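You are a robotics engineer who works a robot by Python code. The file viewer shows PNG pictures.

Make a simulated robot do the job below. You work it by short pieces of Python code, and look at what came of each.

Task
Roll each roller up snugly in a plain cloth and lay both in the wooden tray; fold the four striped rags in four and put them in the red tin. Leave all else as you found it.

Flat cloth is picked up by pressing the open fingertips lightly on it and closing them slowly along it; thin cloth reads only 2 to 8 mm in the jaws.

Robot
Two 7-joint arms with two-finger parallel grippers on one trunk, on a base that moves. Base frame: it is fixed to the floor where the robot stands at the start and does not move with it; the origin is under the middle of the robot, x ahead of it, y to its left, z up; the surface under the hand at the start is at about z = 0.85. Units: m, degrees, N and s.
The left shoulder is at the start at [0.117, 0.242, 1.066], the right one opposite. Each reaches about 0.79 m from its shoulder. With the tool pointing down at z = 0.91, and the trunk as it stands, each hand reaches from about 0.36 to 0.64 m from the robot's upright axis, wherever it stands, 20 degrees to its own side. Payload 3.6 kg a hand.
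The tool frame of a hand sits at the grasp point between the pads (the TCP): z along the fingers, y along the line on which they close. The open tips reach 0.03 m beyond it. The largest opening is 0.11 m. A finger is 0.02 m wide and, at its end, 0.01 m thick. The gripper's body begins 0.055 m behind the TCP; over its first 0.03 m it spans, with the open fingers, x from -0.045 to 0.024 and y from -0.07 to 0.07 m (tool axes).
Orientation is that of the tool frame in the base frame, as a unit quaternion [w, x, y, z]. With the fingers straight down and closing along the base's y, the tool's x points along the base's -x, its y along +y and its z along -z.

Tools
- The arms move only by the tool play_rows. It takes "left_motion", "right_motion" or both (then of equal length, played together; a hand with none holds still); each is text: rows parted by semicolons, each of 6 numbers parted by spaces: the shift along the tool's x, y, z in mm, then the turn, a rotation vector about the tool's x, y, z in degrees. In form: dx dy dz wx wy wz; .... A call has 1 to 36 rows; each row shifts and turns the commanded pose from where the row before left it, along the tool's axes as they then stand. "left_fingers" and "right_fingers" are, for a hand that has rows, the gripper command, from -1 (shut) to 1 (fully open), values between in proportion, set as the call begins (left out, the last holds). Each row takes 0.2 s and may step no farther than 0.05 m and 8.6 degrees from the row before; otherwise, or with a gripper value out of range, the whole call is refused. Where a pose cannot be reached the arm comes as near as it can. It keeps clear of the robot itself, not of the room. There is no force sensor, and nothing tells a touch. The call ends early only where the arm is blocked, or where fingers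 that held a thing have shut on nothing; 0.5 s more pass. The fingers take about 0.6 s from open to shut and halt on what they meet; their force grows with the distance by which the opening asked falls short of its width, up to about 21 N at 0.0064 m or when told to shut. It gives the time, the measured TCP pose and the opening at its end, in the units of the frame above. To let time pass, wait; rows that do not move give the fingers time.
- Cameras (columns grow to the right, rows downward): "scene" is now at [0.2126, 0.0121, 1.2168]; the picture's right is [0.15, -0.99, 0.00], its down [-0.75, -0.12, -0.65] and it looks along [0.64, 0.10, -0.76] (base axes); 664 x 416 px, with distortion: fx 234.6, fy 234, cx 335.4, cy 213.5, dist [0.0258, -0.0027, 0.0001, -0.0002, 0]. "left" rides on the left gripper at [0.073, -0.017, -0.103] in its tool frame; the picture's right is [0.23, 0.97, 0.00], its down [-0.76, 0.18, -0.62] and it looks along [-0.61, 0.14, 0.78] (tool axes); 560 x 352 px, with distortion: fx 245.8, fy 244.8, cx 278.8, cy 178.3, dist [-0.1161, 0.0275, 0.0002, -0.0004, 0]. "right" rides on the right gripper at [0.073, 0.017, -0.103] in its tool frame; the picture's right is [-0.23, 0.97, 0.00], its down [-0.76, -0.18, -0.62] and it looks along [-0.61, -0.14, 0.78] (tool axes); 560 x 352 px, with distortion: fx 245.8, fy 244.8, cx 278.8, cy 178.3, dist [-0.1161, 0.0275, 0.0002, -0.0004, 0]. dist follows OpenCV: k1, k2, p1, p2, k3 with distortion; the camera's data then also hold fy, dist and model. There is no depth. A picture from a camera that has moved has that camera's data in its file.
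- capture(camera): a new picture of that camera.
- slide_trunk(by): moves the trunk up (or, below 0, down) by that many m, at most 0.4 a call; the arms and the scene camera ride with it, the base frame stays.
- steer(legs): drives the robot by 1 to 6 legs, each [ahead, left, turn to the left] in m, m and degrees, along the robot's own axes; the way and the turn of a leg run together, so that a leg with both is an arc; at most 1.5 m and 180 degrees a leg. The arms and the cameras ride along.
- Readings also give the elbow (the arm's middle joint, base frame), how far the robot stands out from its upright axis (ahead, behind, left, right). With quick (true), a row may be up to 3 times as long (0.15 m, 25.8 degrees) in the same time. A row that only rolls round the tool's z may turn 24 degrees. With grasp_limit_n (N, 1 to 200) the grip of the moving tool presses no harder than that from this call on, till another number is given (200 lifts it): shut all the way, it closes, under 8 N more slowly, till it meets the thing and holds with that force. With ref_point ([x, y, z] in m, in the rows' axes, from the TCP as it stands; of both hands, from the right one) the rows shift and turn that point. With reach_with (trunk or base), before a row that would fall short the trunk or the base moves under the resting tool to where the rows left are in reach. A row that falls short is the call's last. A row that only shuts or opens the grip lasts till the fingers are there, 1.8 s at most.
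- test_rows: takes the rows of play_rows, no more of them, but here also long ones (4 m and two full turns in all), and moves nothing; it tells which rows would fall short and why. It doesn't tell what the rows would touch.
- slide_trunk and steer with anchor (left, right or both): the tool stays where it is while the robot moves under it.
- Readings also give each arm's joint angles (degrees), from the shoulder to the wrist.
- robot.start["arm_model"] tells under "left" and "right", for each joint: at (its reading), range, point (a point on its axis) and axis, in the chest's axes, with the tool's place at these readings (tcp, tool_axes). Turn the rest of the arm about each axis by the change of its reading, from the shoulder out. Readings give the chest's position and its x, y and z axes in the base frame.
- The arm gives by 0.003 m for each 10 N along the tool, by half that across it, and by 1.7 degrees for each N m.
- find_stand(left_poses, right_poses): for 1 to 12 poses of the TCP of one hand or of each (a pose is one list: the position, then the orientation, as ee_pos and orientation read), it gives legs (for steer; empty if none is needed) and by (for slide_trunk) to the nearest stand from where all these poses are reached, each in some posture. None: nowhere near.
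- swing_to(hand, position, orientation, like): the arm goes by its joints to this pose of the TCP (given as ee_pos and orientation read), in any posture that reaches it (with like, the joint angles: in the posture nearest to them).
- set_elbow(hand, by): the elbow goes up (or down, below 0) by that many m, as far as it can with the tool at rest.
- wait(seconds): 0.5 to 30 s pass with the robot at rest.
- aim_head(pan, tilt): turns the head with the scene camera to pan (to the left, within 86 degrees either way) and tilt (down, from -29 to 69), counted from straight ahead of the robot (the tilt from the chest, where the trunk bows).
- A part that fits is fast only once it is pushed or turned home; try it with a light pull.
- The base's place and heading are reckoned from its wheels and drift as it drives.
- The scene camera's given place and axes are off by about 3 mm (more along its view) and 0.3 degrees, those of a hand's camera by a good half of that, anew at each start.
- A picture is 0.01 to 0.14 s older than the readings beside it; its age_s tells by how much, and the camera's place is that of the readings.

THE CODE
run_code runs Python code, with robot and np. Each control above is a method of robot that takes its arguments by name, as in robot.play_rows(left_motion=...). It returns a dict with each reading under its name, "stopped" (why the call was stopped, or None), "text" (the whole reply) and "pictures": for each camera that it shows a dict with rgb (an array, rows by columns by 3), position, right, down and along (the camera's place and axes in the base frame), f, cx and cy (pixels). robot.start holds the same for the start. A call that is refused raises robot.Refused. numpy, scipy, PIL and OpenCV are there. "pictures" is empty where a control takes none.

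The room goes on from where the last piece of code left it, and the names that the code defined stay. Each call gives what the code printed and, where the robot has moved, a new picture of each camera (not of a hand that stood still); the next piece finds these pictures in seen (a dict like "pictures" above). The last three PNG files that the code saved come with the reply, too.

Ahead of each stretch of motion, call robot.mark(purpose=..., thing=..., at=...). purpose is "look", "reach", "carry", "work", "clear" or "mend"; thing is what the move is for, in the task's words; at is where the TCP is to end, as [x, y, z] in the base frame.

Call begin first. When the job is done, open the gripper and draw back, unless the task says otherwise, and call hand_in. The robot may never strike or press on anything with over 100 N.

Request:
begin()

```text
The code runs in /workdir/runs/start0.
t: 0.0
left_ee_pos: [0.43, 0.3564, 0.975]
left_orientation: [0.002, 0.003, 1.0, 0.003]
left_grip_width: 0.1101
left_joint angles: [153.5, 73.7, -124.3, 121.0, 144.7, -115.4, 82.0]
left_elbow: [0.203, 0.5341, 1.1369]
right_ee_pos: [0.398, -0.0949, 1.0559]
right_orientation: [-0.004, -0.003, 1.0, 0.002]
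right_grip_width: 0.1101
right_joint angles: [136.3, 31.6, -87.8, 116.6, -96.2, 115.2, -131.8]
right_elbow: [0.3581, -0.38, 1.21]
trunk travel left (down, up): [-0.184, 0.579]
robot x, y, heading: [-0.0004, 0.0012, 0.2]
stands out: [0.48, 0.28, 0.61, 0.44]
chest position: [0.098, 0.0001, 1.0706]
chest axes: [[0.9626, 0.0, -0.2709], [0.0, 1.0, -0.0001], [0.2709, 0.0001, 0.9626]]
head pan, tilt: [8.9, 49.5]
at 0 s; pictures: scene, right, left
```

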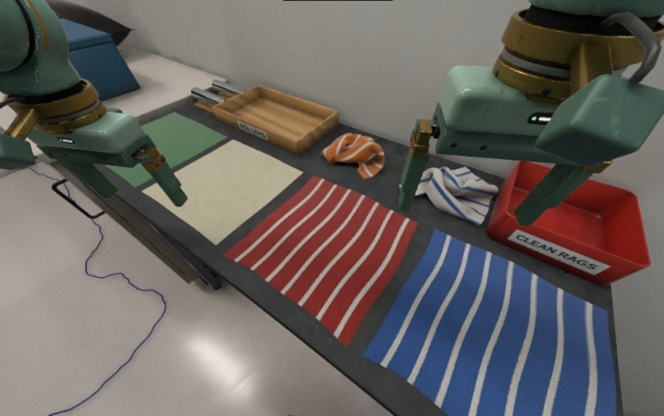

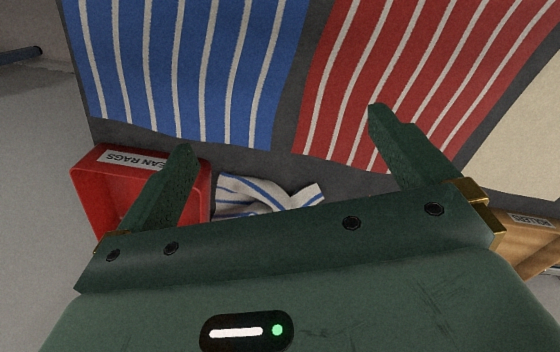

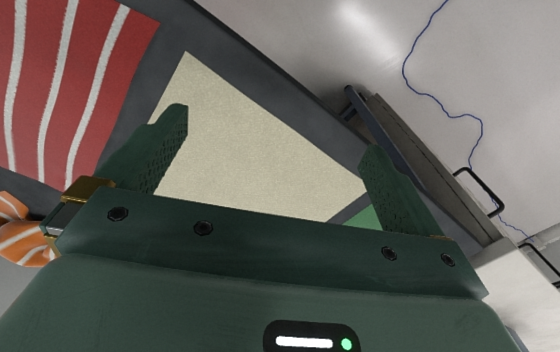

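```python
import numpy as np, cv2, json
from PIL import Image
s=robot.start
print(s.keys())
for k,v in s.items():
    if k not in('pictures','text'): print(k, v)
for c,p in s['pictures'].items():
    print(c,{k:(v if k!='rgb' else v.shape) for k,v in p.items()})
im=Image.fromarray(s['pictures']['scene']['rgb']).resize((1992,1248),Image.LANCZOS); im.save('a.png')
print([m for m in dir(robot) if not m.startswith('_')])
```

```text
dict_keys(['stopped', 'text', 't', 'left_ee_pos', 'left_orientation', 'left_grip_width', 'left_joint angles', 'left_elbow', 'right_ee_pos', 'right_orientation', 'right_grip_width', 'right_joint angles', 'right_elbow', 'trunk travel left (down, up)', 'robot x, y, heading', 'stands out', 'chest position', 'chest axes', 'head pan, tilt', 'pictures', 'arm_model'])
stopped None
t 0.0
left_ee_pos [0.43, 0.3564, 0.975]
left_orientation [0.002, 0.003, 1.0, 0.003]
left_grip_width 0.1101
left_joint angles [153.5, 73.7, -124.3, 121.0, 144.7, -115.4, 82.0]
left_elbow [0.203, 0.5341, 1.1369]
right_ee_pos [0.398, -0.0949, 1.0559]
right_orientation [-0.004, -0.003, 1.0, 0.002]
right_grip_width 0.1101
right_joint angles [136.3, 31.6, -87.8, 116.6, -96.2, 115.2, -131.8]
right_elbow [0.3581, -0.38, 1.21]
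trunk travel left (down, up) [-0.184, 0.579]
robot x, y, heading [-0.0004, 0.0012, 0.2]
stands out [0.48, 0.28, 0.61, 0.44]
chest position [0.098, 0.0001, 1.0706]
chest axes [[0.9626, 0.0, -0.2709], [0.0, 1.0, -0.0001], [0.2709, 0.0001, 0.9626]]
head pan, tilt [8.9, 49.5]
arm_model {'left': {'at': [153.52, 73.71, -124.32, 120.99, 144.65, -115.44, 82.02], 'range': [[-66.0, 170.0], [-23.0, 147.0], [-147.0, 147.0], [2.0, 144.0], [-164.0, 164.0], [-164.0, 164.0], [-172.0, 172.0]], 'point': [[0.0193, 0.1736, 0.0002], [0.0193, 0.2416, 0.0002], [0.031, 0.3314, 0.0237], [0.0833, 0.5343, 0.0919], [0.1612, 0.491, 0.1294], [0.2926, 0.3553, 0.1811], [0.3077, 0.3555, 0.1282]], 'axis': [[0.0, -1.0, -0.0001], [-0.8953, -0.0001, 0.4454], [-0.1249, -0.9598, -0.2513], [0.4984, 0.1583, -0.8524], [-0.6711, 0.6928, -0.2638], [-0.9626, -0.1177, 0.2439], [-0.2755, -0.0046, 0.9613]], 'slides': [False, False, False, False, False, False, False], 'tcp': [0.3449, 0.3561, -0.0016], 'tool_axes': [[-0.9613, 0.0056, -0.2754], [0.0041, 1.0, 0.006], [0.2755, 0.0046, -0.9613]]}, 'right': {'at': [136.35, 31.56, -87.78, 116.62, -96.2, 115.24, -131.78], 'range': [[-66.0, 170.0], [-23.0, 147.0], [-147.0, 147.0], [2.0, 144.0], [-164.0, 164.0], [-164.0, 164.0], [-172.0, 172.0]], 'point': [[0.0193, -0.1738, 0.0001], [0.0193, -0.2418, 0.0001], [0.0743, -0.2908, 0.0578], [0.2124, -0.3803, 0.2044], [0.2352, -0.2911, 0.2337], [0.2419, -0.0961, 0.2506], [0.2564, -0.0958, 0.1975]], 'axis': [[0.0, -1.0, -0.0001], [0.7239, 0.0001, -0.6899], [0.5879, -0.5234, 0.6168], [-0.7374, -0.0332, 0.6746], [0.034, 0.9957, 0.0861], [-0.4948, 0.5755, -0.6511], [0.2637, 0.0045, -0.9646]], 'slides': [False, False, False, False, False, False, False], 'tcp': [0.292, -0.0952, 0.0673], 'tool_axes': [[-0.9646, -0.0056, -0.2638], [-0.0066, 1.0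, 0.0029], [0.2637, 0.0045, -0.9646]]}}
scene {'position': array([0.2126, 0.0121, 1.2168]), 'right': array([ 0.1542, -0.988 ,  0.    ]), 'down': array([-0.7521, -0.1174, -0.6485]), 'along': array([ 0.6407,  0.1   , -0.7612]), 'f': 234.6, 'cx': 335.4, 'cy': 213.5, 'fy': 234.0, 'dist': array([ 0.0258, -0.0027,  0.0001, -0.0002,  0.    ]), 'model': 'radial', 'age_s': 0.021, 'rgb': (416, 664, 3)}
right {'position': array([ 0.3257, -0.0779,  1.1599]), 'right': array([0.2223, 0.975 , 0.0014]), 'down': array([ 0.7682, -0.1761,  0.6155]), 'along': array([ 0.6004, -0.1357, -0.7881]), 'f': 245.8, 'cx': 278.8, 'cy': 178.3, 'fy': 244.8, 'dist': array([-0.1161,  0.0275,  0.0002, -0.0004,  0.    ]), 'model': 'radial', 'age_s': 0.043, 'rgb': (352, 560, 3)}
left {'position': array([0.3555, 0.3401, 1.0773]), 'right': array([-0.2215,  0.9752,  0.003 ]), 'down': array([0.7608, 0.1708, 0.6261]), 'along': array([ 0.6101,  0.141 , -0.7797]), 'f': 245.8, 'cx': 278.8, 'cy': 178.3, 'fy': 244.8, 'dist': array([-0.1161,  0.0275,  0.0002, -0.0004,  0.    ]), 'model': 'radial', 'age_s': 0.032, 'rgb': (352, 560, 3)}
['Refused', 'start']
at 0 s; pictures: a.png
```

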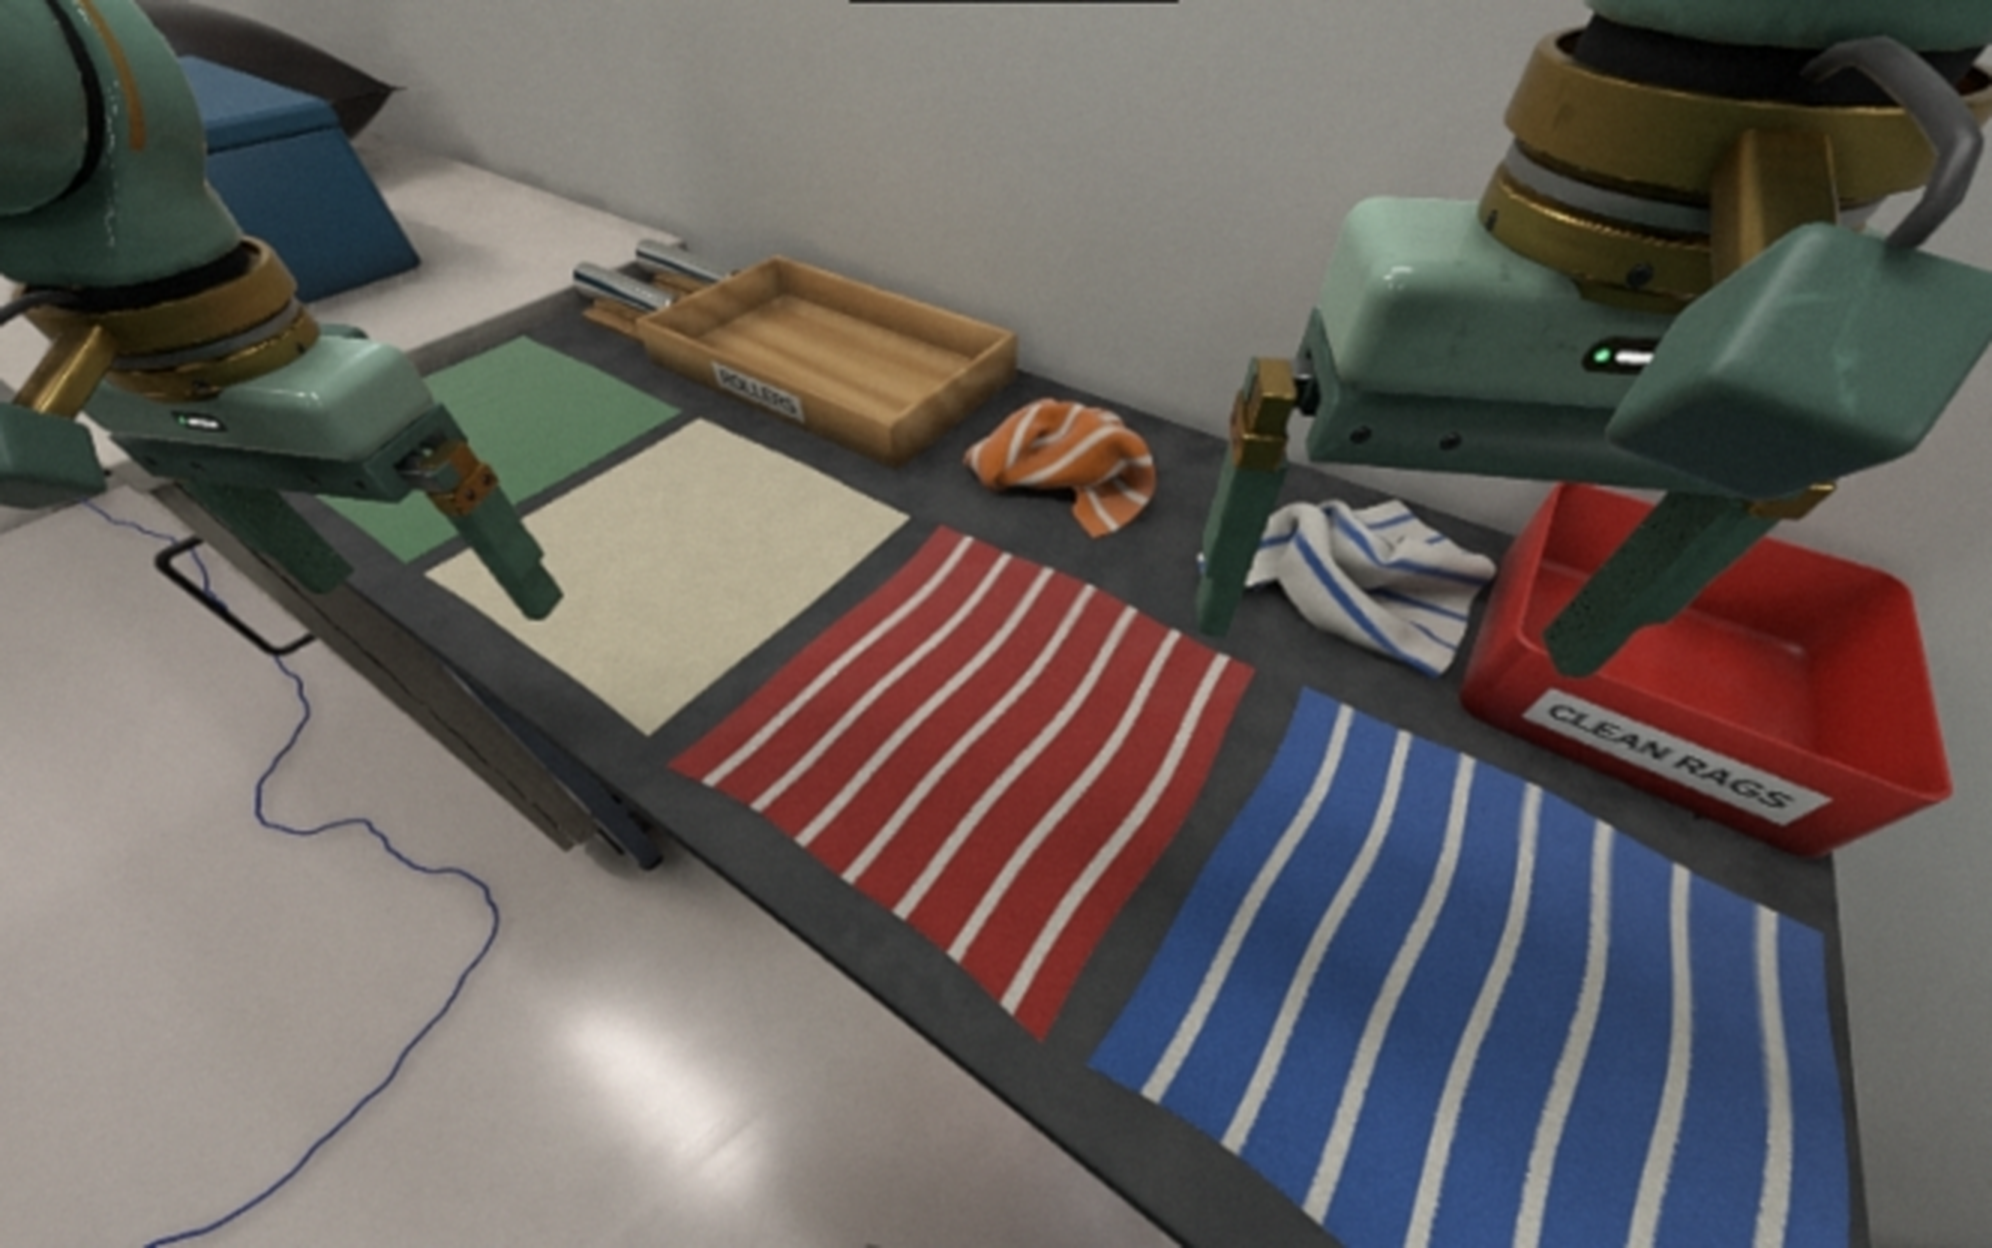

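```python
src = r'''
import numpy as np, cv2
from PIL import Image, ImageDraw
from scipy.spatial.transform import Rotation as Rot
def Kof(p): return np.array([[p['f'],0,p['cx']],[0,p.get('fy',p['f']),p['cy']],[0,0,1.]])
def Rof(p):
    R=np.array([p['right'],p['down'],p['along']],float)
    u,_,vt=np.linalg.svd(R); return u@vt
def proj(p,X):
    X=np.atleast_2d(np.array(X,float))
    c=(X-p['position'])@Rof(p).T
    z=np.maximum(c[:,2],1e-6); x=c[:,0]/z; y=c[:,1]/z
    k1,k2,p1,p2,k3=p['dist']; r2=x*x+y*y
    g=1+k1*r2+k2*r2**2+k3*r2**3
    xd=x*g+2*p1*x*y+p2*(r2+2*x*x); yd=y*g+p1*(r2+2*y*y)+2*p2*x*y
    uv=np.stack([p['f']*xd+p['cx'],p['fy']*yd+p['cy']],1)
    uv[(c[:,2]<0.01)|(r2>4.5)]=-1000
    return uv
def ray(p,uv):
    uv=np.array(uv,float).reshape(-1,1,2)
    n=cv2.undistortPointsIter(uv,Kof(p),np.array(p['dist'],float),None,None,(3,60,1e-9)).reshape(-1,2)
    d=np.c_[n,np.ones(len(n))]@Rof(p)
    return d/np.linalg.norm(d,axis=1,keepdims=True)
def back(p,uv,z=0.85):
    d=ray(p,uv); t=(z-p['position'][2])/d[:,2]
    return p['position']+d*t[:,None]
def tri(obs):
    A=np.zeros((3,3)); b=np.zeros(3); L=[]
    for p,uv in obs:
        d=ray(p,uv)[0]; M=np.eye(3)-np.outer(d,d); A+=M; b+=M@p['position']; L.append((M,p['position']))
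    X=np.linalg.solve(A,b)
    return X,[round(float(np.linalg.norm(M@(X-c))),4) for M,c in L]
def ortho(p,xr,yr,z=0.85,res=0.001,grid=0.05,name=None,T=None):
    xs=np.arange(xr[1],xr[0],-res); ys=np.arange(yr[1],yr[0],-res)
    Xg,Yg=np.meshgrid(xs,ys,indexing='ij')
    P=np.stack([Xg.ravel(),Yg.ravel(),np.full(Xg.size,z)],1)
    if T is not None: P=T(P)
    uv=proj(p,P).astype(np.float32)
    im=cv2.remap(p['rgb'],uv[:,0].reshape(Xg.shape),uv[:,1].reshape(Xg.shape),cv2.INTER_CUBIC)
    if grid:
        im=im.copy(); ov=im.copy()
        for x in np.arange(np.ceil(xr[0]/grid)*grid,xr[1],grid):
            r=int(round((xr[1]-x)/res)); cv2.line(ov,(0,r),(im.shape[1],r),(255,255,0),1)
        for y in np.arange(np.ceil(yr[0]/grid)*grid,yr[1],grid):
            c=int(round((yr[1]-y)/res)); cv2.line(ov,(c,0),(c,im.shape[0]),(255,255,0),1)
        im=cv2.addWeighted(im,0.7,ov,0.3,0)
        for x in np.arange(np.ceil(xr[0]/grid)*grid,xr[1],grid):
            r=int(round((xr[1]-x)/res)); cv2.putText(im,'%.2f'%x,(2,r-2),0,0.42,(0,255,255),1)
        for y in np.arange(np.ceil(yr[0]/grid)*grid,yr[1],grid):
            c=int(round((yr[1]-y)/res)); cv2.putText(im,'%.2f'%y,(c+2,12),0,0.42,(0,255,255),1)
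    if name: Image.fromarray(im).save(name)
    return im
def zoom(p,box=None,k=3,name='z.png'):
    a=p['rgb'] if isinstance(p,dict) else p
    if box is None: box=(0,0,a.shape[1],a.shape[0])
    x0,y0,x1,y1=box
    im=cv2.resize(a[y0:y1,x0:x1],None,fx=k,fy=k,interpolation=cv2.INTER_CUBIC)
    st=20 if (x1-x0)<350 else 50
    for x in range(-(-x0//st)*st,x1,st):
        c=int((x-x0+.5)*k); cv2.line(im,(c,0),(c,8),(0,255,255),1); cv2.putText(im,str(x),(c+2,20),0,0.45,(0,255,255),1)
    for y in range(-(-y0//st)*st,y1,st):
        c=int((y-y0+.5)*k); cv2.line(im,(0,c),(8,c),(0,255,255),1); cv2.putText(im,str(y),(10,c+4),0,0.45,(0,255,255),1)
    Image.fromarray(im).save(name)
'''
open('h.py','w').write(src); exec(src)
np.set_printoptions(precision=4,suppress=True,linewidth=160)
P0=robot.start['pictures']
ortho(P0['scene'],(0.0,1.1),(-0.6,1.1),name='a.png')
zoom(P0['right'],name='b.png'); zoom(P0['left'],name='c.png')
```

```text
at 0 s; pictures: a.png, b.png, c.png
```

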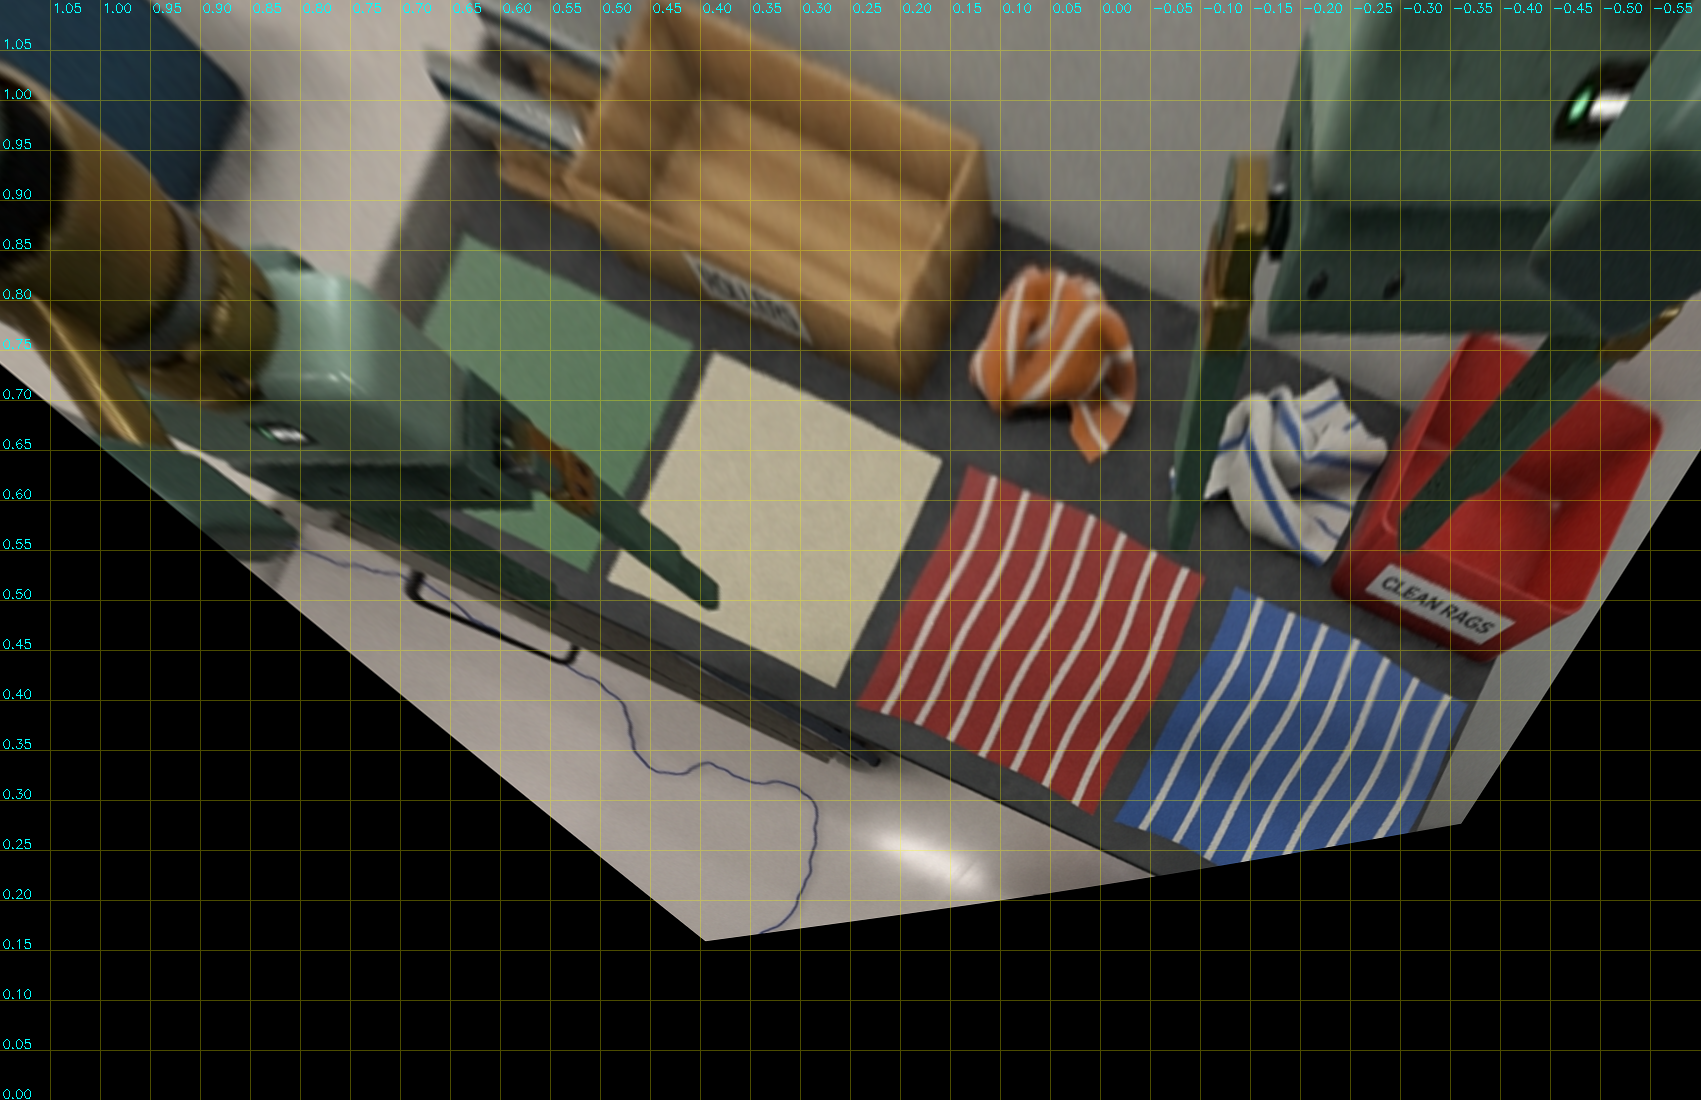

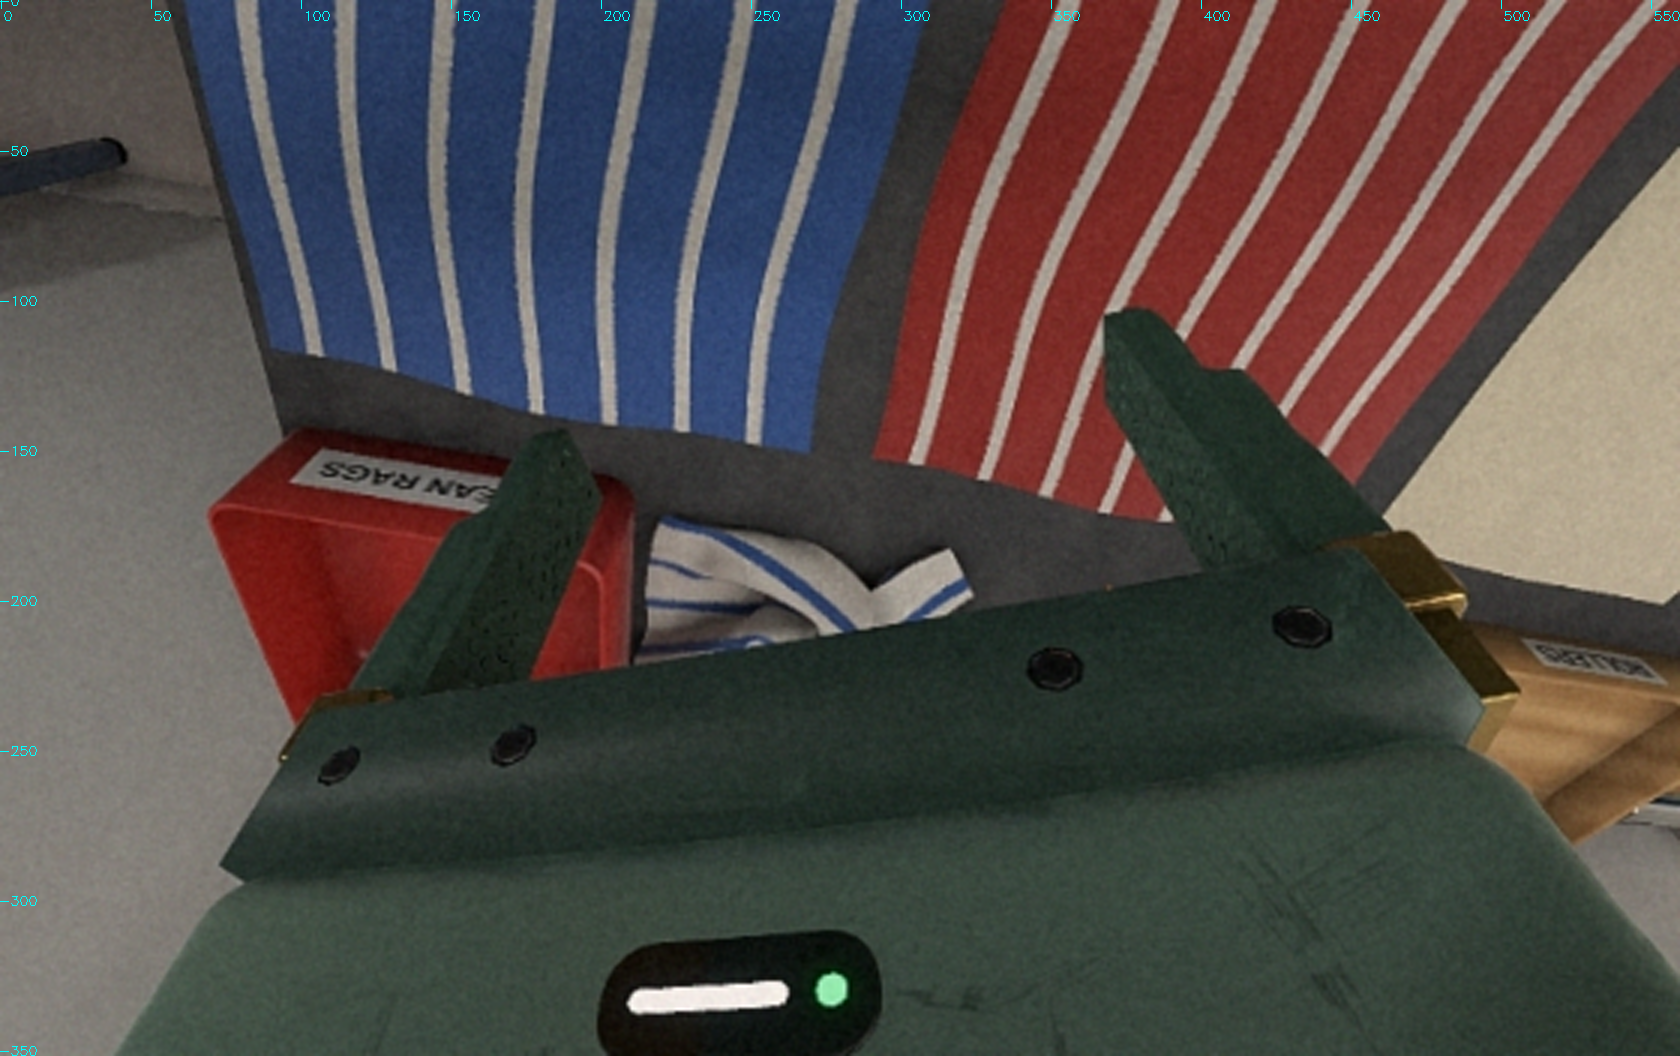

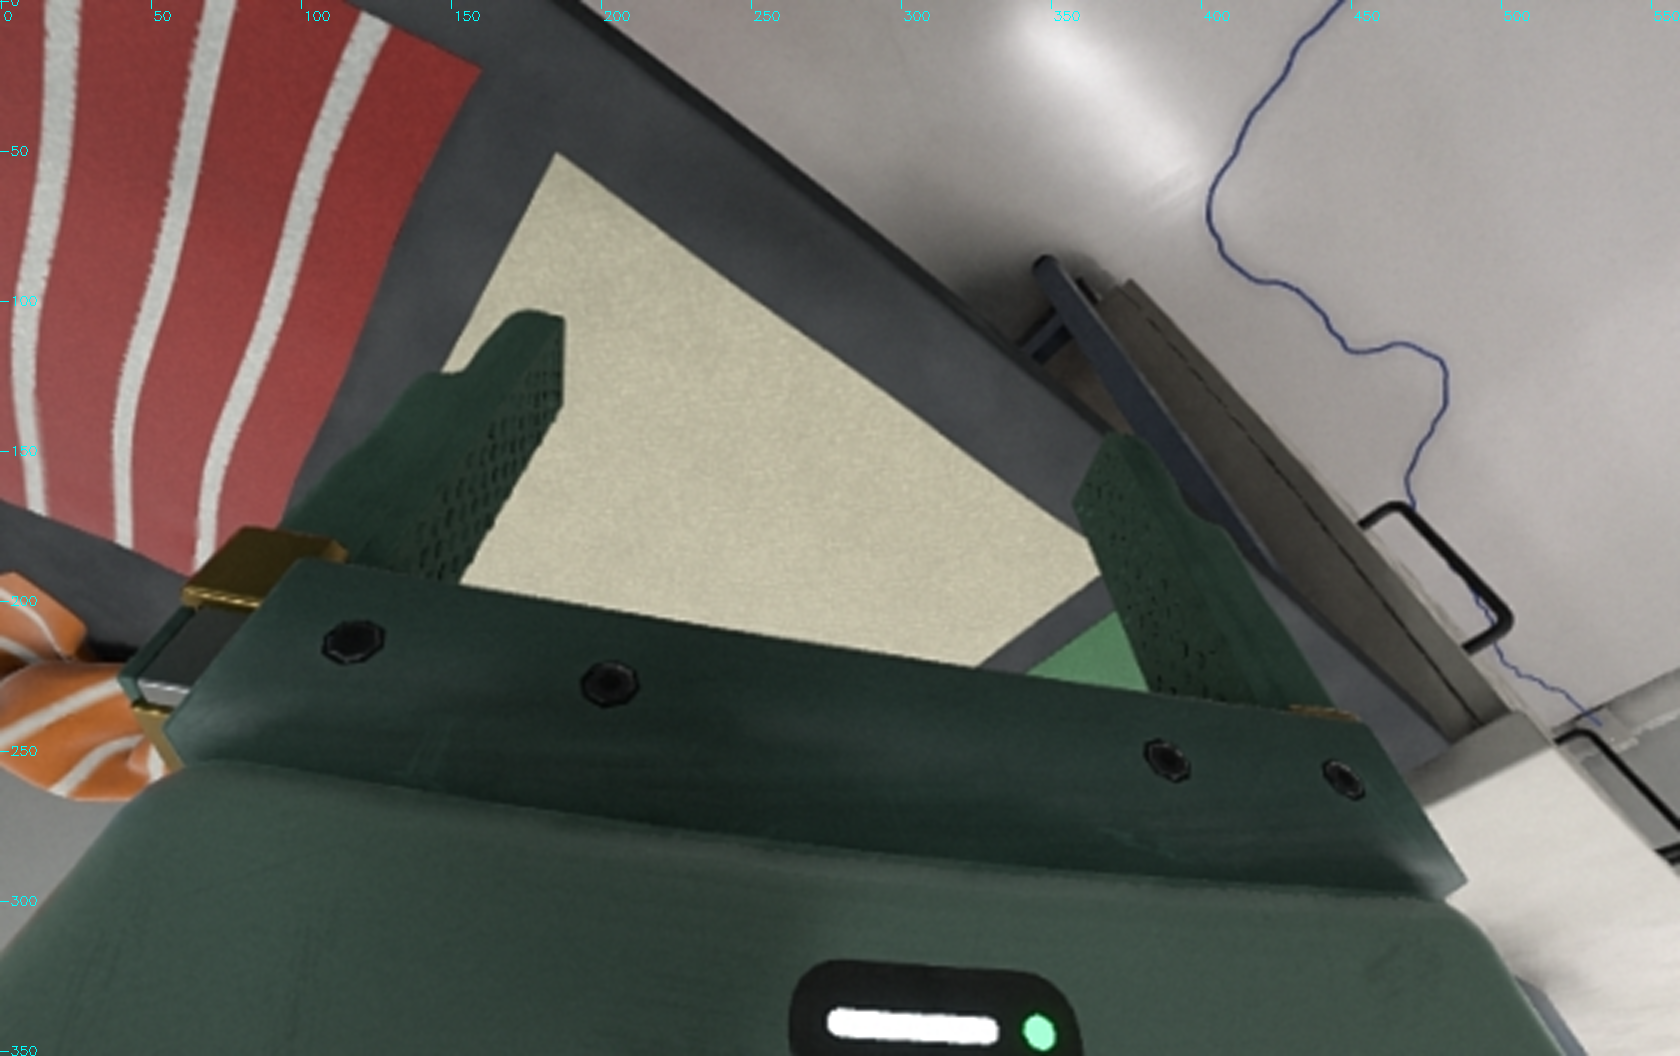

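```python
S,L,Rr=P0['scene'],P0['left'],P0['right']
f=lambda x,y:((x+.5)/3-.5,(y+.5)/3-.5)
print('cream near right',tri([(S,f(648,735)),(L,f(556,152))]))
print('red near left',tri([(S,f(668,767)),(L,f(482,69))]))
print('red far right',tri([(S,f(1254,669)),(Rr,f(875,457))]))
print('blue far left',tri([(S,f(1304,686)),(Rr,f(809,452))]))
print('blue far right',tri([(S,f(1823,933)),(Rr,f(271,346))]))
print('cream far right',tri([(S,f(909,517)),(Rr,f(1390,530))]))
e=back(S,[f(1180,1246),f(900,1020),f(690,857)]);print(e)
d=e[-1]-e[0];print(np.degrees(np.arctan2(d[0],d[1])))
e=back(L,[f(560,0),f(800,180),f(1000,340)]);print(e)
d=e[-1]-e[0];print(np.degrees(np.arctan2(d[0],d[1])))
print(back(S,[f(648,735),f(425,574),f(700,418),f(909,517)]))
print(back(S,[f(406,563),f(524,335),f(681,412)]))
zoom(S,(170,60,360,170),8,'a.png')
```

```text
cream near right (array([0.4146, 0.2689, 0.8453]), [0.0011, 0.0011])
red near left (array([0.3958, 0.247 , 0.8442]), [0.001, 0.001])
red far right (array([ 0.5096, -0.1004,  0.8645]), [0.001, 0.001])
blue far left (array([ 0.4991, -0.1295,  0.8663]), [0.0013, 0.0013])
blue far right (array([ 0.3872, -0.3495,  0.8677]), [0.0001, 0.0001])
cream far right (array([0.5868, 0.1405, 0.8937]), [0.0013, 0.0013])
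[[ 0.2244 -0.0545  0.85  ]
 [ 0.2838  0.0738  0.85  ]
 [ 0.3437  0.2057  0.85  ]]
24.632764189236408
[[0.3734 0.2706 0.85  ]
 [0.406  0.3412 0.85  ]
 [0.4405 0.4151 0.85  ]]
24.920416867122803
[[0.4132 0.2655 0.85  ]
 [0.52   0.4917 0.85  ]
 [0.7478 0.3848 0.85  ]
 [0.6396 0.1588 0.85  ]]
[[0.5284 0.5131 0.85  ]
 [0.8664 0.6343 0.85  ]
 [0.7545 0.4065 0.85  ]]
at 0 s; pictures: a.png
```

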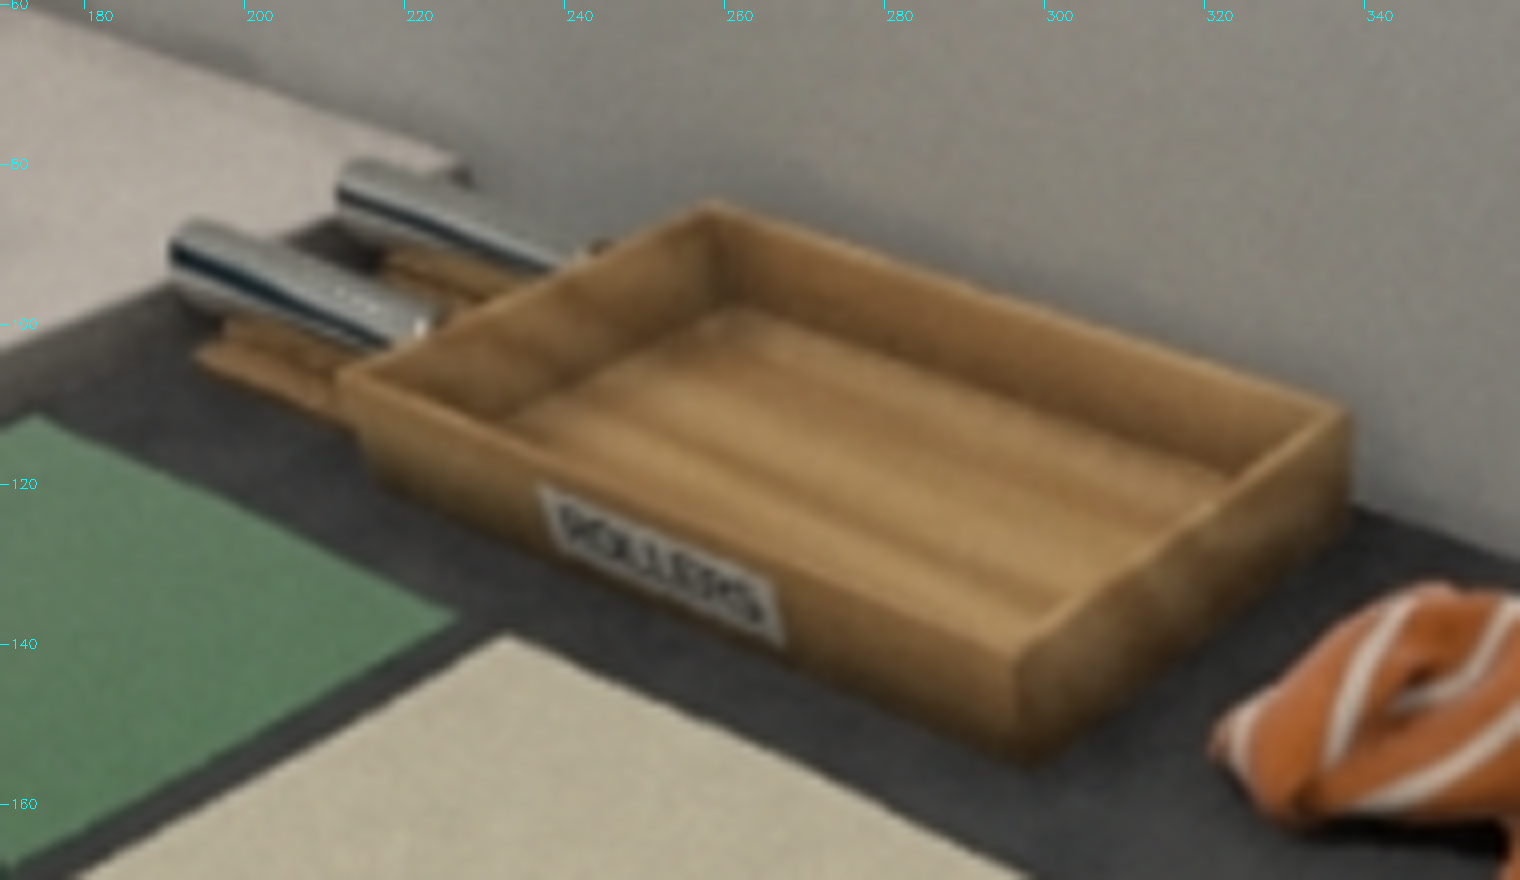

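```python
TH=np.radians(-24.8)
RT=Rot.from_euler('z',TH).as_matrix()
def W(p): return np.array(p,float)@RT.T
def Tb(p): return np.array(p,float)@RT
print('cable',Tb(back(S,[f(*q) for q in [(90,505),(205,580),(280,660),(260,810),(360,822),(495,915),(390,1080),(150,1245),(870,1246),(650,868),(570,850)]],0)))
robot.mark(purpose='look',thing='floor and rollers to the left',at=robot.start['left_ee_pos'])
r=robot.aim_head(pan=45,tilt=65); print(r['text'])
p=robot.capture(camera='scene')['pictures']['scene']; zoom(p,name='a.png')
```

```text
cable [[ 0.1137  2.9291  0.    ]
 [ 0.1522  2.372   0.    ]
 [ 0.1317  1.9592  0.    ]
 [-0.0546  1.5954  0.    ]
 [ 0.0312  1.42    0.    ]
 [ 0.0673  1.0565  0.    ]
 [-0.1489  0.9569  0.    ]
 [-0.4041  1.0238  0.    ]
 [ 0.093   0.2505  0.    ]
 [ 0.2612  0.9081  0.    ]
 [ 0.205   1.0548  0.    ]]
t: 1.4
left_ee_pos: [0.4303, 0.3564, 0.9751]
left_orientation: [0.002, 0.003, 1.0, 0.003]
left_grip_width: 0.1101
left_joint angles: [153.5, 73.6, -124.3, 120.9, 144.7, -115.5, 82.0]
left_elbow: [0.203, 0.5341, 1.1369]
right_ee_pos: [0.3983, -0.0948, 1.0558]
right_orientation: [-0.004, -0.003, 1.0, 0.002]
right_grip_width: 0.1101
right_joint angles: [136.3, 31.5, -87.8, 116.6, -96.2, 115.2, -131.8]
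right_elbow: [0.3581, -0.38, 1.21]
trunk travel left (down, up): [-0.184, 0.579]
robot x, y, heading: [-0.0004, 0.0012, 0.2]
stands out: [0.48, 0.28, 0.61, 0.44]
chest position: [0.098, 0.0001, 1.0706]
chest axes: [[0.9626, 0.0, -0.2709], [0.0, 1.0, -0.0001], [0.2709, 0.0001, 0.9626]]
head pan, tilt: [44.9, 65.0]
at 1 s; pictures: scene, a.png
```

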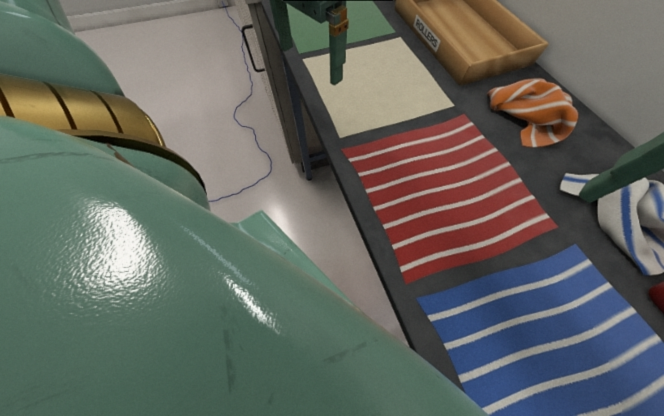

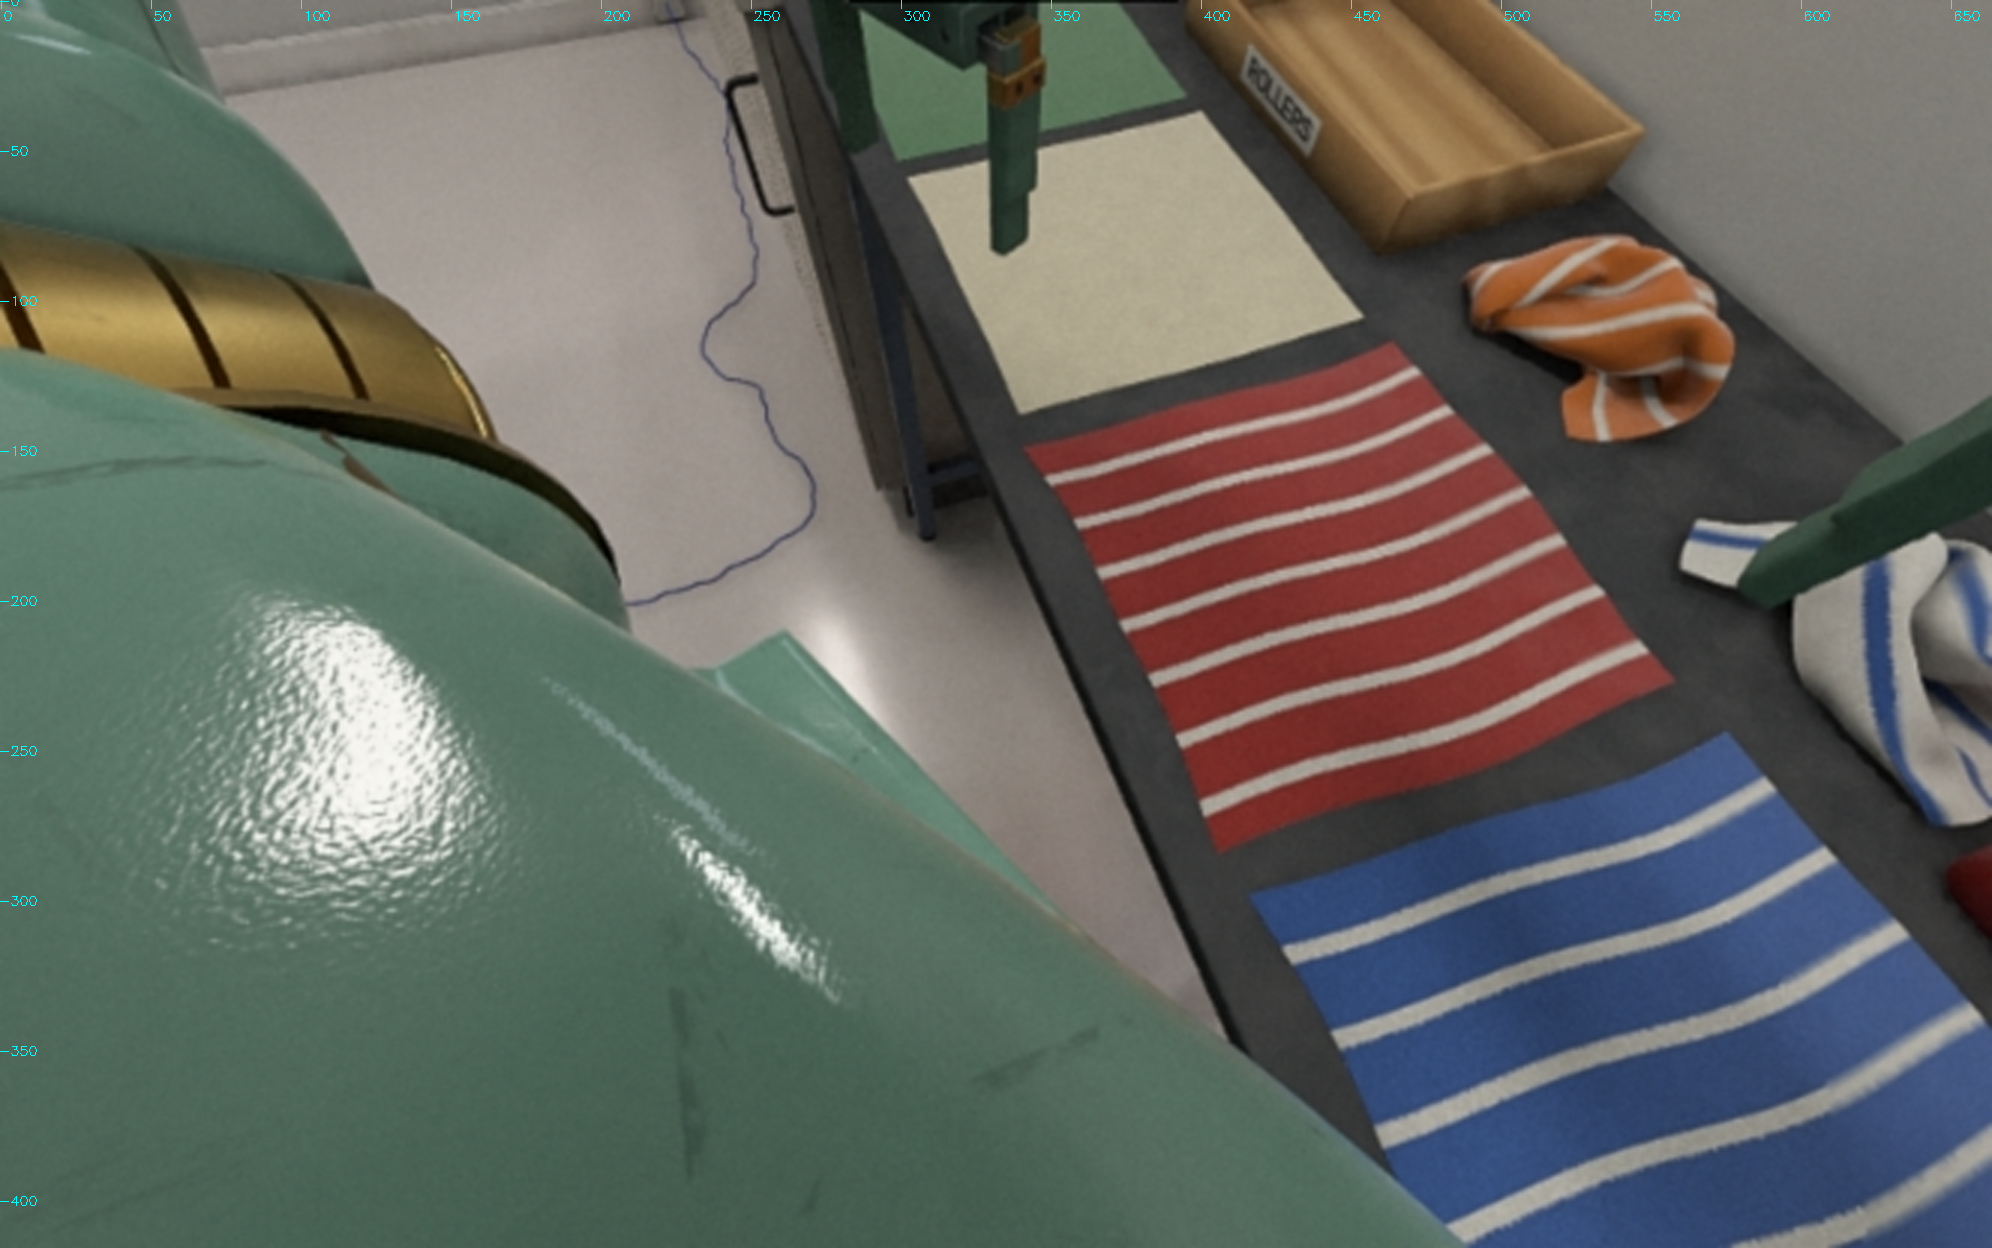

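```python
P1=p
print('base corner', [ (z,back(P1,[f(785,632),f(1050,905)],z)) for z in (0.15,0.25,0.3)])
print('leg',Tb(back(P1,[f(927,540),f(880,490)],0)),'cable',Tb(back(P1,[f(630,604),f(760,555),f(814,500),f(705,345)],0)))
src2=r'''
from scipy.optimize import least_squares
from scipy.spatial.transform import Slerp
AM=robot.start['arm_model']
def fk(h,q,full=False):
    m=AM[h]; R=np.eye(3); t=np.zeros(3); pts=[]
    for i in range(7):
        a=np.array(m['axis'][i]); a=a/np.linalg.norm(a); pt=np.array(m['point'][i])
        pts.append(R@pt+t)
        Ri=Rot.from_rotvec(a*np.radians(q[i]-m['at'][i])).as_matrix()
        t=t+R@(pt-Ri@pt); R=R@Ri
    p=R@np.array(m['tcp'])+t; Rt=R@np.array(m['tool_axes']).T
    return (p,Rt,pts) if full else (p,Rt)
def ik(h,p,R,chest,cax,q0,w=0.0003):
    C=np.array(cax).T; pc=C.T@(np.array(p)-chest); Rc=C.T@R
    rg=np.array(AM[h]['range']); q0=np.clip(q0,rg[:,0]+3.1,rg[:,1]-3.1)
    def res(q):
        a,b=fk(h,q); return np.r_[(a-pc),0.2*Rot.from_matrix(b@Rc.T).as_rotvec(),w*np.radians(q-q0)]
    s=least_squares(res,q0,bounds=(rg[:,0]+3,rg[:,1]-3),max_nfev=60)
    return s.x,np.linalg.norm(s.fun[:6])
def q2R(q): return Rot.from_quat([q[1],q[2],q[3],q[0]]).as_matrix()
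def R2q(R):
    q=Rot.from_matrix(R).as_quat(); return [float(q[3]),float(q[0]),float(q[1]),float(q[2])]
RD=np.diag([-1.,1,-1])
def rot(ax,deg): return Rot.from_euler(ax,deg,degrees=True).as_matrix()
def OR(yaw=0,pitch=0,roll=0):
    """tool orientation in TABLE frame. yaw about up; pitch>0: fingers point ahead(+u); roll>0: fingers point left(+v)"""
    return rot('x',roll)@rot('y',-pitch)@rot('z',yaw)@RD
'''
open('h2.py','w').write(src2); exec(src2)
for h in ('left','right'):
    p_,R_,pts=fk(h,robot.start[h+'_joint angles'],True)
    print(np.array(pts),p_)
ch=np.array(robot.start['chest position']); cax=robot.start['chest axes']
for h,sg in (('left',1),):
  for yaw,pitch in ((0,0),(0,30),(0,45),(90,0),(-90,0),(90,30),(-90,30),(90,45),(-90,45),(90,-45),(-90,-45)):
    for y in (0.0,0.15,0.25):
        out=''
        for x in np.arange(0.25,0.9,0.05):
            q,e=ik(h,[x,y,0.89],OR(yaw,pitch),ch,cax,np.array(robot.start[h+'_joint angles']))
            out+='#' if e<0.002 else '.'
        print(h,yaw,pitch,y,out)
```

```text
base corner [(0.15, array([[0.2782, 0.6591, 0.15  ],
       [0.2787, 0.0585, 0.15  ]])), (0.25, array([[0.2687, 0.6003, 0.25  ],
       [0.2692, 0.057 , 0.25  ]])), (0.3, array([[0.264 , 0.5709, 0.3   ],
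       [0.2644, 0.0563, 0.3   ]]))]
leg [[0.2648 0.9047 0.    ]
 [0.2105 1.0562 0.    ]] cable [[-0.3107  0.9618  0.    ]
 [-0.0563  0.9854  0.    ]
 [ 0.0758  1.0786  0.    ]
 [-0.054   1.5903  0.    ]]
[[0.0193 0.1736 0.0002]
 [0.0193 0.2416 0.0002]
 [0.031  0.3314 0.0237]
 [0.0833 0.5343 0.0919]
 [0.1612 0.4909 0.1294]
 [0.2926 0.3552 0.1811]
 [0.3077 0.3553 0.1282]] [ 0.3448  0.3558 -0.0016]
[[ 0.0193 -0.1738  0.0001]
 [ 0.0193 -0.2418  0.0001]
 [ 0.0743 -0.2909  0.0577]
 [ 0.2125 -0.3805  0.2042]
 [ 0.2354 -0.2913  0.2335]
 [ 0.2423 -0.0963  0.2505]
 [ 0.2568 -0.096   0.1974]] [ 0.2923 -0.0953  0.0671]
left 0 0 0.0 #########....
left 0 0 0.15 ...#######...
left 0 0 0.25 ...#######...
left 0 30 0.0 .##########..
left 0 30 0.15 ....########.
left 0 30 0.25 .....#######.
left 0 45 0.0 ....########.
left 0 45 0.15 .....#######.
left 0 45 0.25 ......#######
left 90 0 0.0 ...######....
left 90 0 0.15 ....######...
left 90 0 0.25 ....######...
left -90 0 0.0 #########....
left -90 0 0.15 ...#######...
left -90 0 0.25 ...#######...
left 90 30 0.0 .........##..
left 90 30 0.15 .........###.
left 90 30 0.25 ........####.
left -90 30 0.0 .##########..
left -90 30 0.15 ....########.
left -90 30 0.25 .....#######.
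left 90 45 0.0 ...##......#.
left 90 45 0.15 .....###...#.
left 90 45 0.25 ......#######
left -90 45 0.0 ..##########.
left -90 45 0.15 .....#######.
left -90 45 0.25 ......#######
left 90 -45 0.0 .............
left 90 -45 0.15 .............
left 90 -45 0.25 .............
left -90 -45 0.0 ##...........
left -90 -45 0.15 #............
left -90 -45 0.25 #............
at 1 s; pictures: none, as the robot has not moved
```

```python
src3=r'''
def fkv(h,Q):
    m=AM[h]; n=len(Q); R=np.tile(np.eye(3),(n,1,1)); t=np.zeros((n,3)); pts=[]; axs=[]
    for i in range(7):
        a=np.array(m['axis'][i]); a=a/np.linalg.norm(a); pt=np.array(m['point'][i])
        pts.append(R@pt+t); axs.append(R@a)
        Ri=Rot.from_rotvec(np.radians(Q[:,i]-m['at'][i])[:,None]*a).as_matrix()
        t=t+np.einsum('nij,nj->ni',R,pt-Ri@pt); R=R@Ri
    return R@np.array(m['tcp'])+t, R@np.array(m['tool_axes']).T, np.stack(pts,1), np.stack(axs,1)
def ikv(h,P,Rs,chest,cax,Q0,it=60,marg=4):
    C=np.array(cax).T; Pc=(np.array(P)-chest)@C; Rc=C.T@np.array(Rs)
    rg=np.array(AM[h]['range']); Q=np.array(Q0,float).copy()
    for k in range(it):
        p,R,pts,axs=fkv(h,Q)
        e=np.c_[Pc-p,0.25*Rot.from_matrix(Rc@R.transpose(0,2,1)).as_rotvec()]
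        J=np.concatenate([np.cross(axs,p[:,None]-pts),0.25*axs],2).transpose(0,2,1)
        g=np.einsum('nji,nj->ni',J,e)
        blk=((Q<=rg[:,0]+marg+1e-6)&(g<0))|((Q>=rg[:,1]-marg-1e-6)&(g>0))
        J=J*(~blk)[:,None,:]
        dq=np.einsum('nji,nj->ni',J,np.linalg.solve(J@J.transpose(0,2,1)+3e-4*np.eye(6),e[...,None])[...,0])
        dq/=np.maximum(1,np.abs(dq).max(1,keepdims=True)/0.3)
        Q=np.clip(Q+np.degrees(dq),rg[:,0]+marg,rg[:,1]-marg)
    return Q,np.linalg.norm(e,axis=1)
'''
open('h3.py','w').write(src3); exec(src3)
def scan(h,ch,cax,oris,ys,z=0.89,xs=np.arange(0.3,0.86,0.05)):
    for o in oris:
        line=''
        for y in ys:
            P=np.array([[x,y,z] for x in xs]); n=len(P)
            # continuous from tool-down
            Q=np.tile(robot.start[h+'_joint angles'],(n,1))
            for a in np.linspace(0,1,6):
                Q,e=ikv(h,P,np.tile(OR(*(np.array(o)*a)),(n,1,1)),ch,cax,Q,it=25)
            line+='  y=%.2f '%y+''.join('#' if k<0.002 else '.' for k in e)
        print('%-16s'%str(o),line)
oris=[(0,0,0),(0,0,50),(0,0,-50),(-90,50,0),(-90,30,0),(-90,-30,0),(-90,-50,0),(0,45,0)]
for ch_,b in (([0.098,0,1.07],15.7),([0.07,0,1.17],9),([0.05,0,1.27],3)):
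    print(ch_); scan('left',np.array(ch_),rot('y',b).T,oris,(-0.05,0.1,0.2,0.3))
```

```text
[0.098, 0, 1.07]
(0, 0, 0)          y=-0.05 #######.....  y=0.10 .########...  y=0.20 ..#######...  y=0.30 ..#######...
(0, 0, 50)         y=-0.05 ............  y=0.10 .######.....  y=0.20 ########....  y=0.30 ..#######...
(0, 0, -50)        y=-0.05 .########...  y=0.10 ..#######...  y=0.20 .########...  y=0.30 ########....
(-90, 50, 0)       y=-0.05 .#########..  y=0.10 ....#####.#.  y=0.20 .....####.##  y=0.30 .....######.
(-90, 30, 0)       y=-0.05 #########...  y=0.10 ...#######..  y=0.20 ....#######.  y=0.30 ....#######.
(-90, -30, 0)      y=-0.05 #####.......  y=0.10 ####........  y=0.20 ###.........  y=0.30 ###.........
(-90, -50, 0)      y=-0.05 ............  y=0.10 ............  y=0.20 ............  y=0.30 ............
(0, 45, 0)         y=-0.05 ...#######..  y=0.10 ....#####...  y=0.20 .....####..#  y=0.30 ....#####..#
[0.07, 0, 1.17]
(0, 0, 0)          y=-0.05 #######.....  y=0.10 ########....  y=0.20 .#######....  y=0.30 .#######....
(0, 0, 50)         y=-0.05 ............  y=0.10 ######......  y=0.20 #######.....  y=0.30 ########....
(0, 0, -50)        y=-0.05 ########....  y=0.10 ########....  y=0.20 ########....  y=0.30 #######.....
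(-90, 50, 0)       y=-0.05 #########...  y=0.10 ..#######.#.  y=0.20 ...########.  y=0.30 ...#####.##.
(-90, 30, 0)       y=-0.05 ########....  y=0.10 ..######.#..  y=0.20 ...#######..  y=0.30 ...#####.#..
(-90, -30, 0)      y=-0.05 #####.......  y=0.10 ######......  y=0.20 ######......  y=0.30 ######......
(-90, -50, 0)      y=-0.05 ##..........  y=0.10 #...........  y=0.20 #...........  y=0.30 #...........
(0, 45, 0)         y=-0.05 ..#######...  y=0.10 ..######....  y=0.20 ...######...  y=0.30 ...#####..#.
[0.05, 0, 1.27]
(0, 0, 0)          y=-0.05 ######......  y=0.10 #######.....  y=0.20 #######.....  y=0.30 #######.....
(0, 0, 50)         y=-0.05 ............  y=0.10 #####.......  y=0.20 ######......  y=0.30 #######.....
(0, 0, -50)        y=-0.05 ######......  y=0.10 #######.....  y=0.20 #######.....  y=0.30 ######......
(-90, 50, 0)       y=-0.05 ########....  y=0.10 #######.#...  y=0.20 #######.....  y=0.30 ##########..
(-90, 30, 0)       y=-0.05 #######.....  y=0.10 #########...  y=0.20 .########...  y=0.30 #########...
(-90, -30, 0)      y=-0.05 ####........  y=0.10 #####.......  y=0.20 #####.......  y=0.30 #####.......
(-90, -50, 0)      y=-0.05 ##..........  y=0.10 ####........  y=0.20 ####........  y=0.30 ####........
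(0, 45, 0)         y=-0.05 ########....  y=0.10 #######.....  y=0.20 #######.....  y=0.30 ########.#..
at 1 s; pictures: none, as the robot has not moved
```

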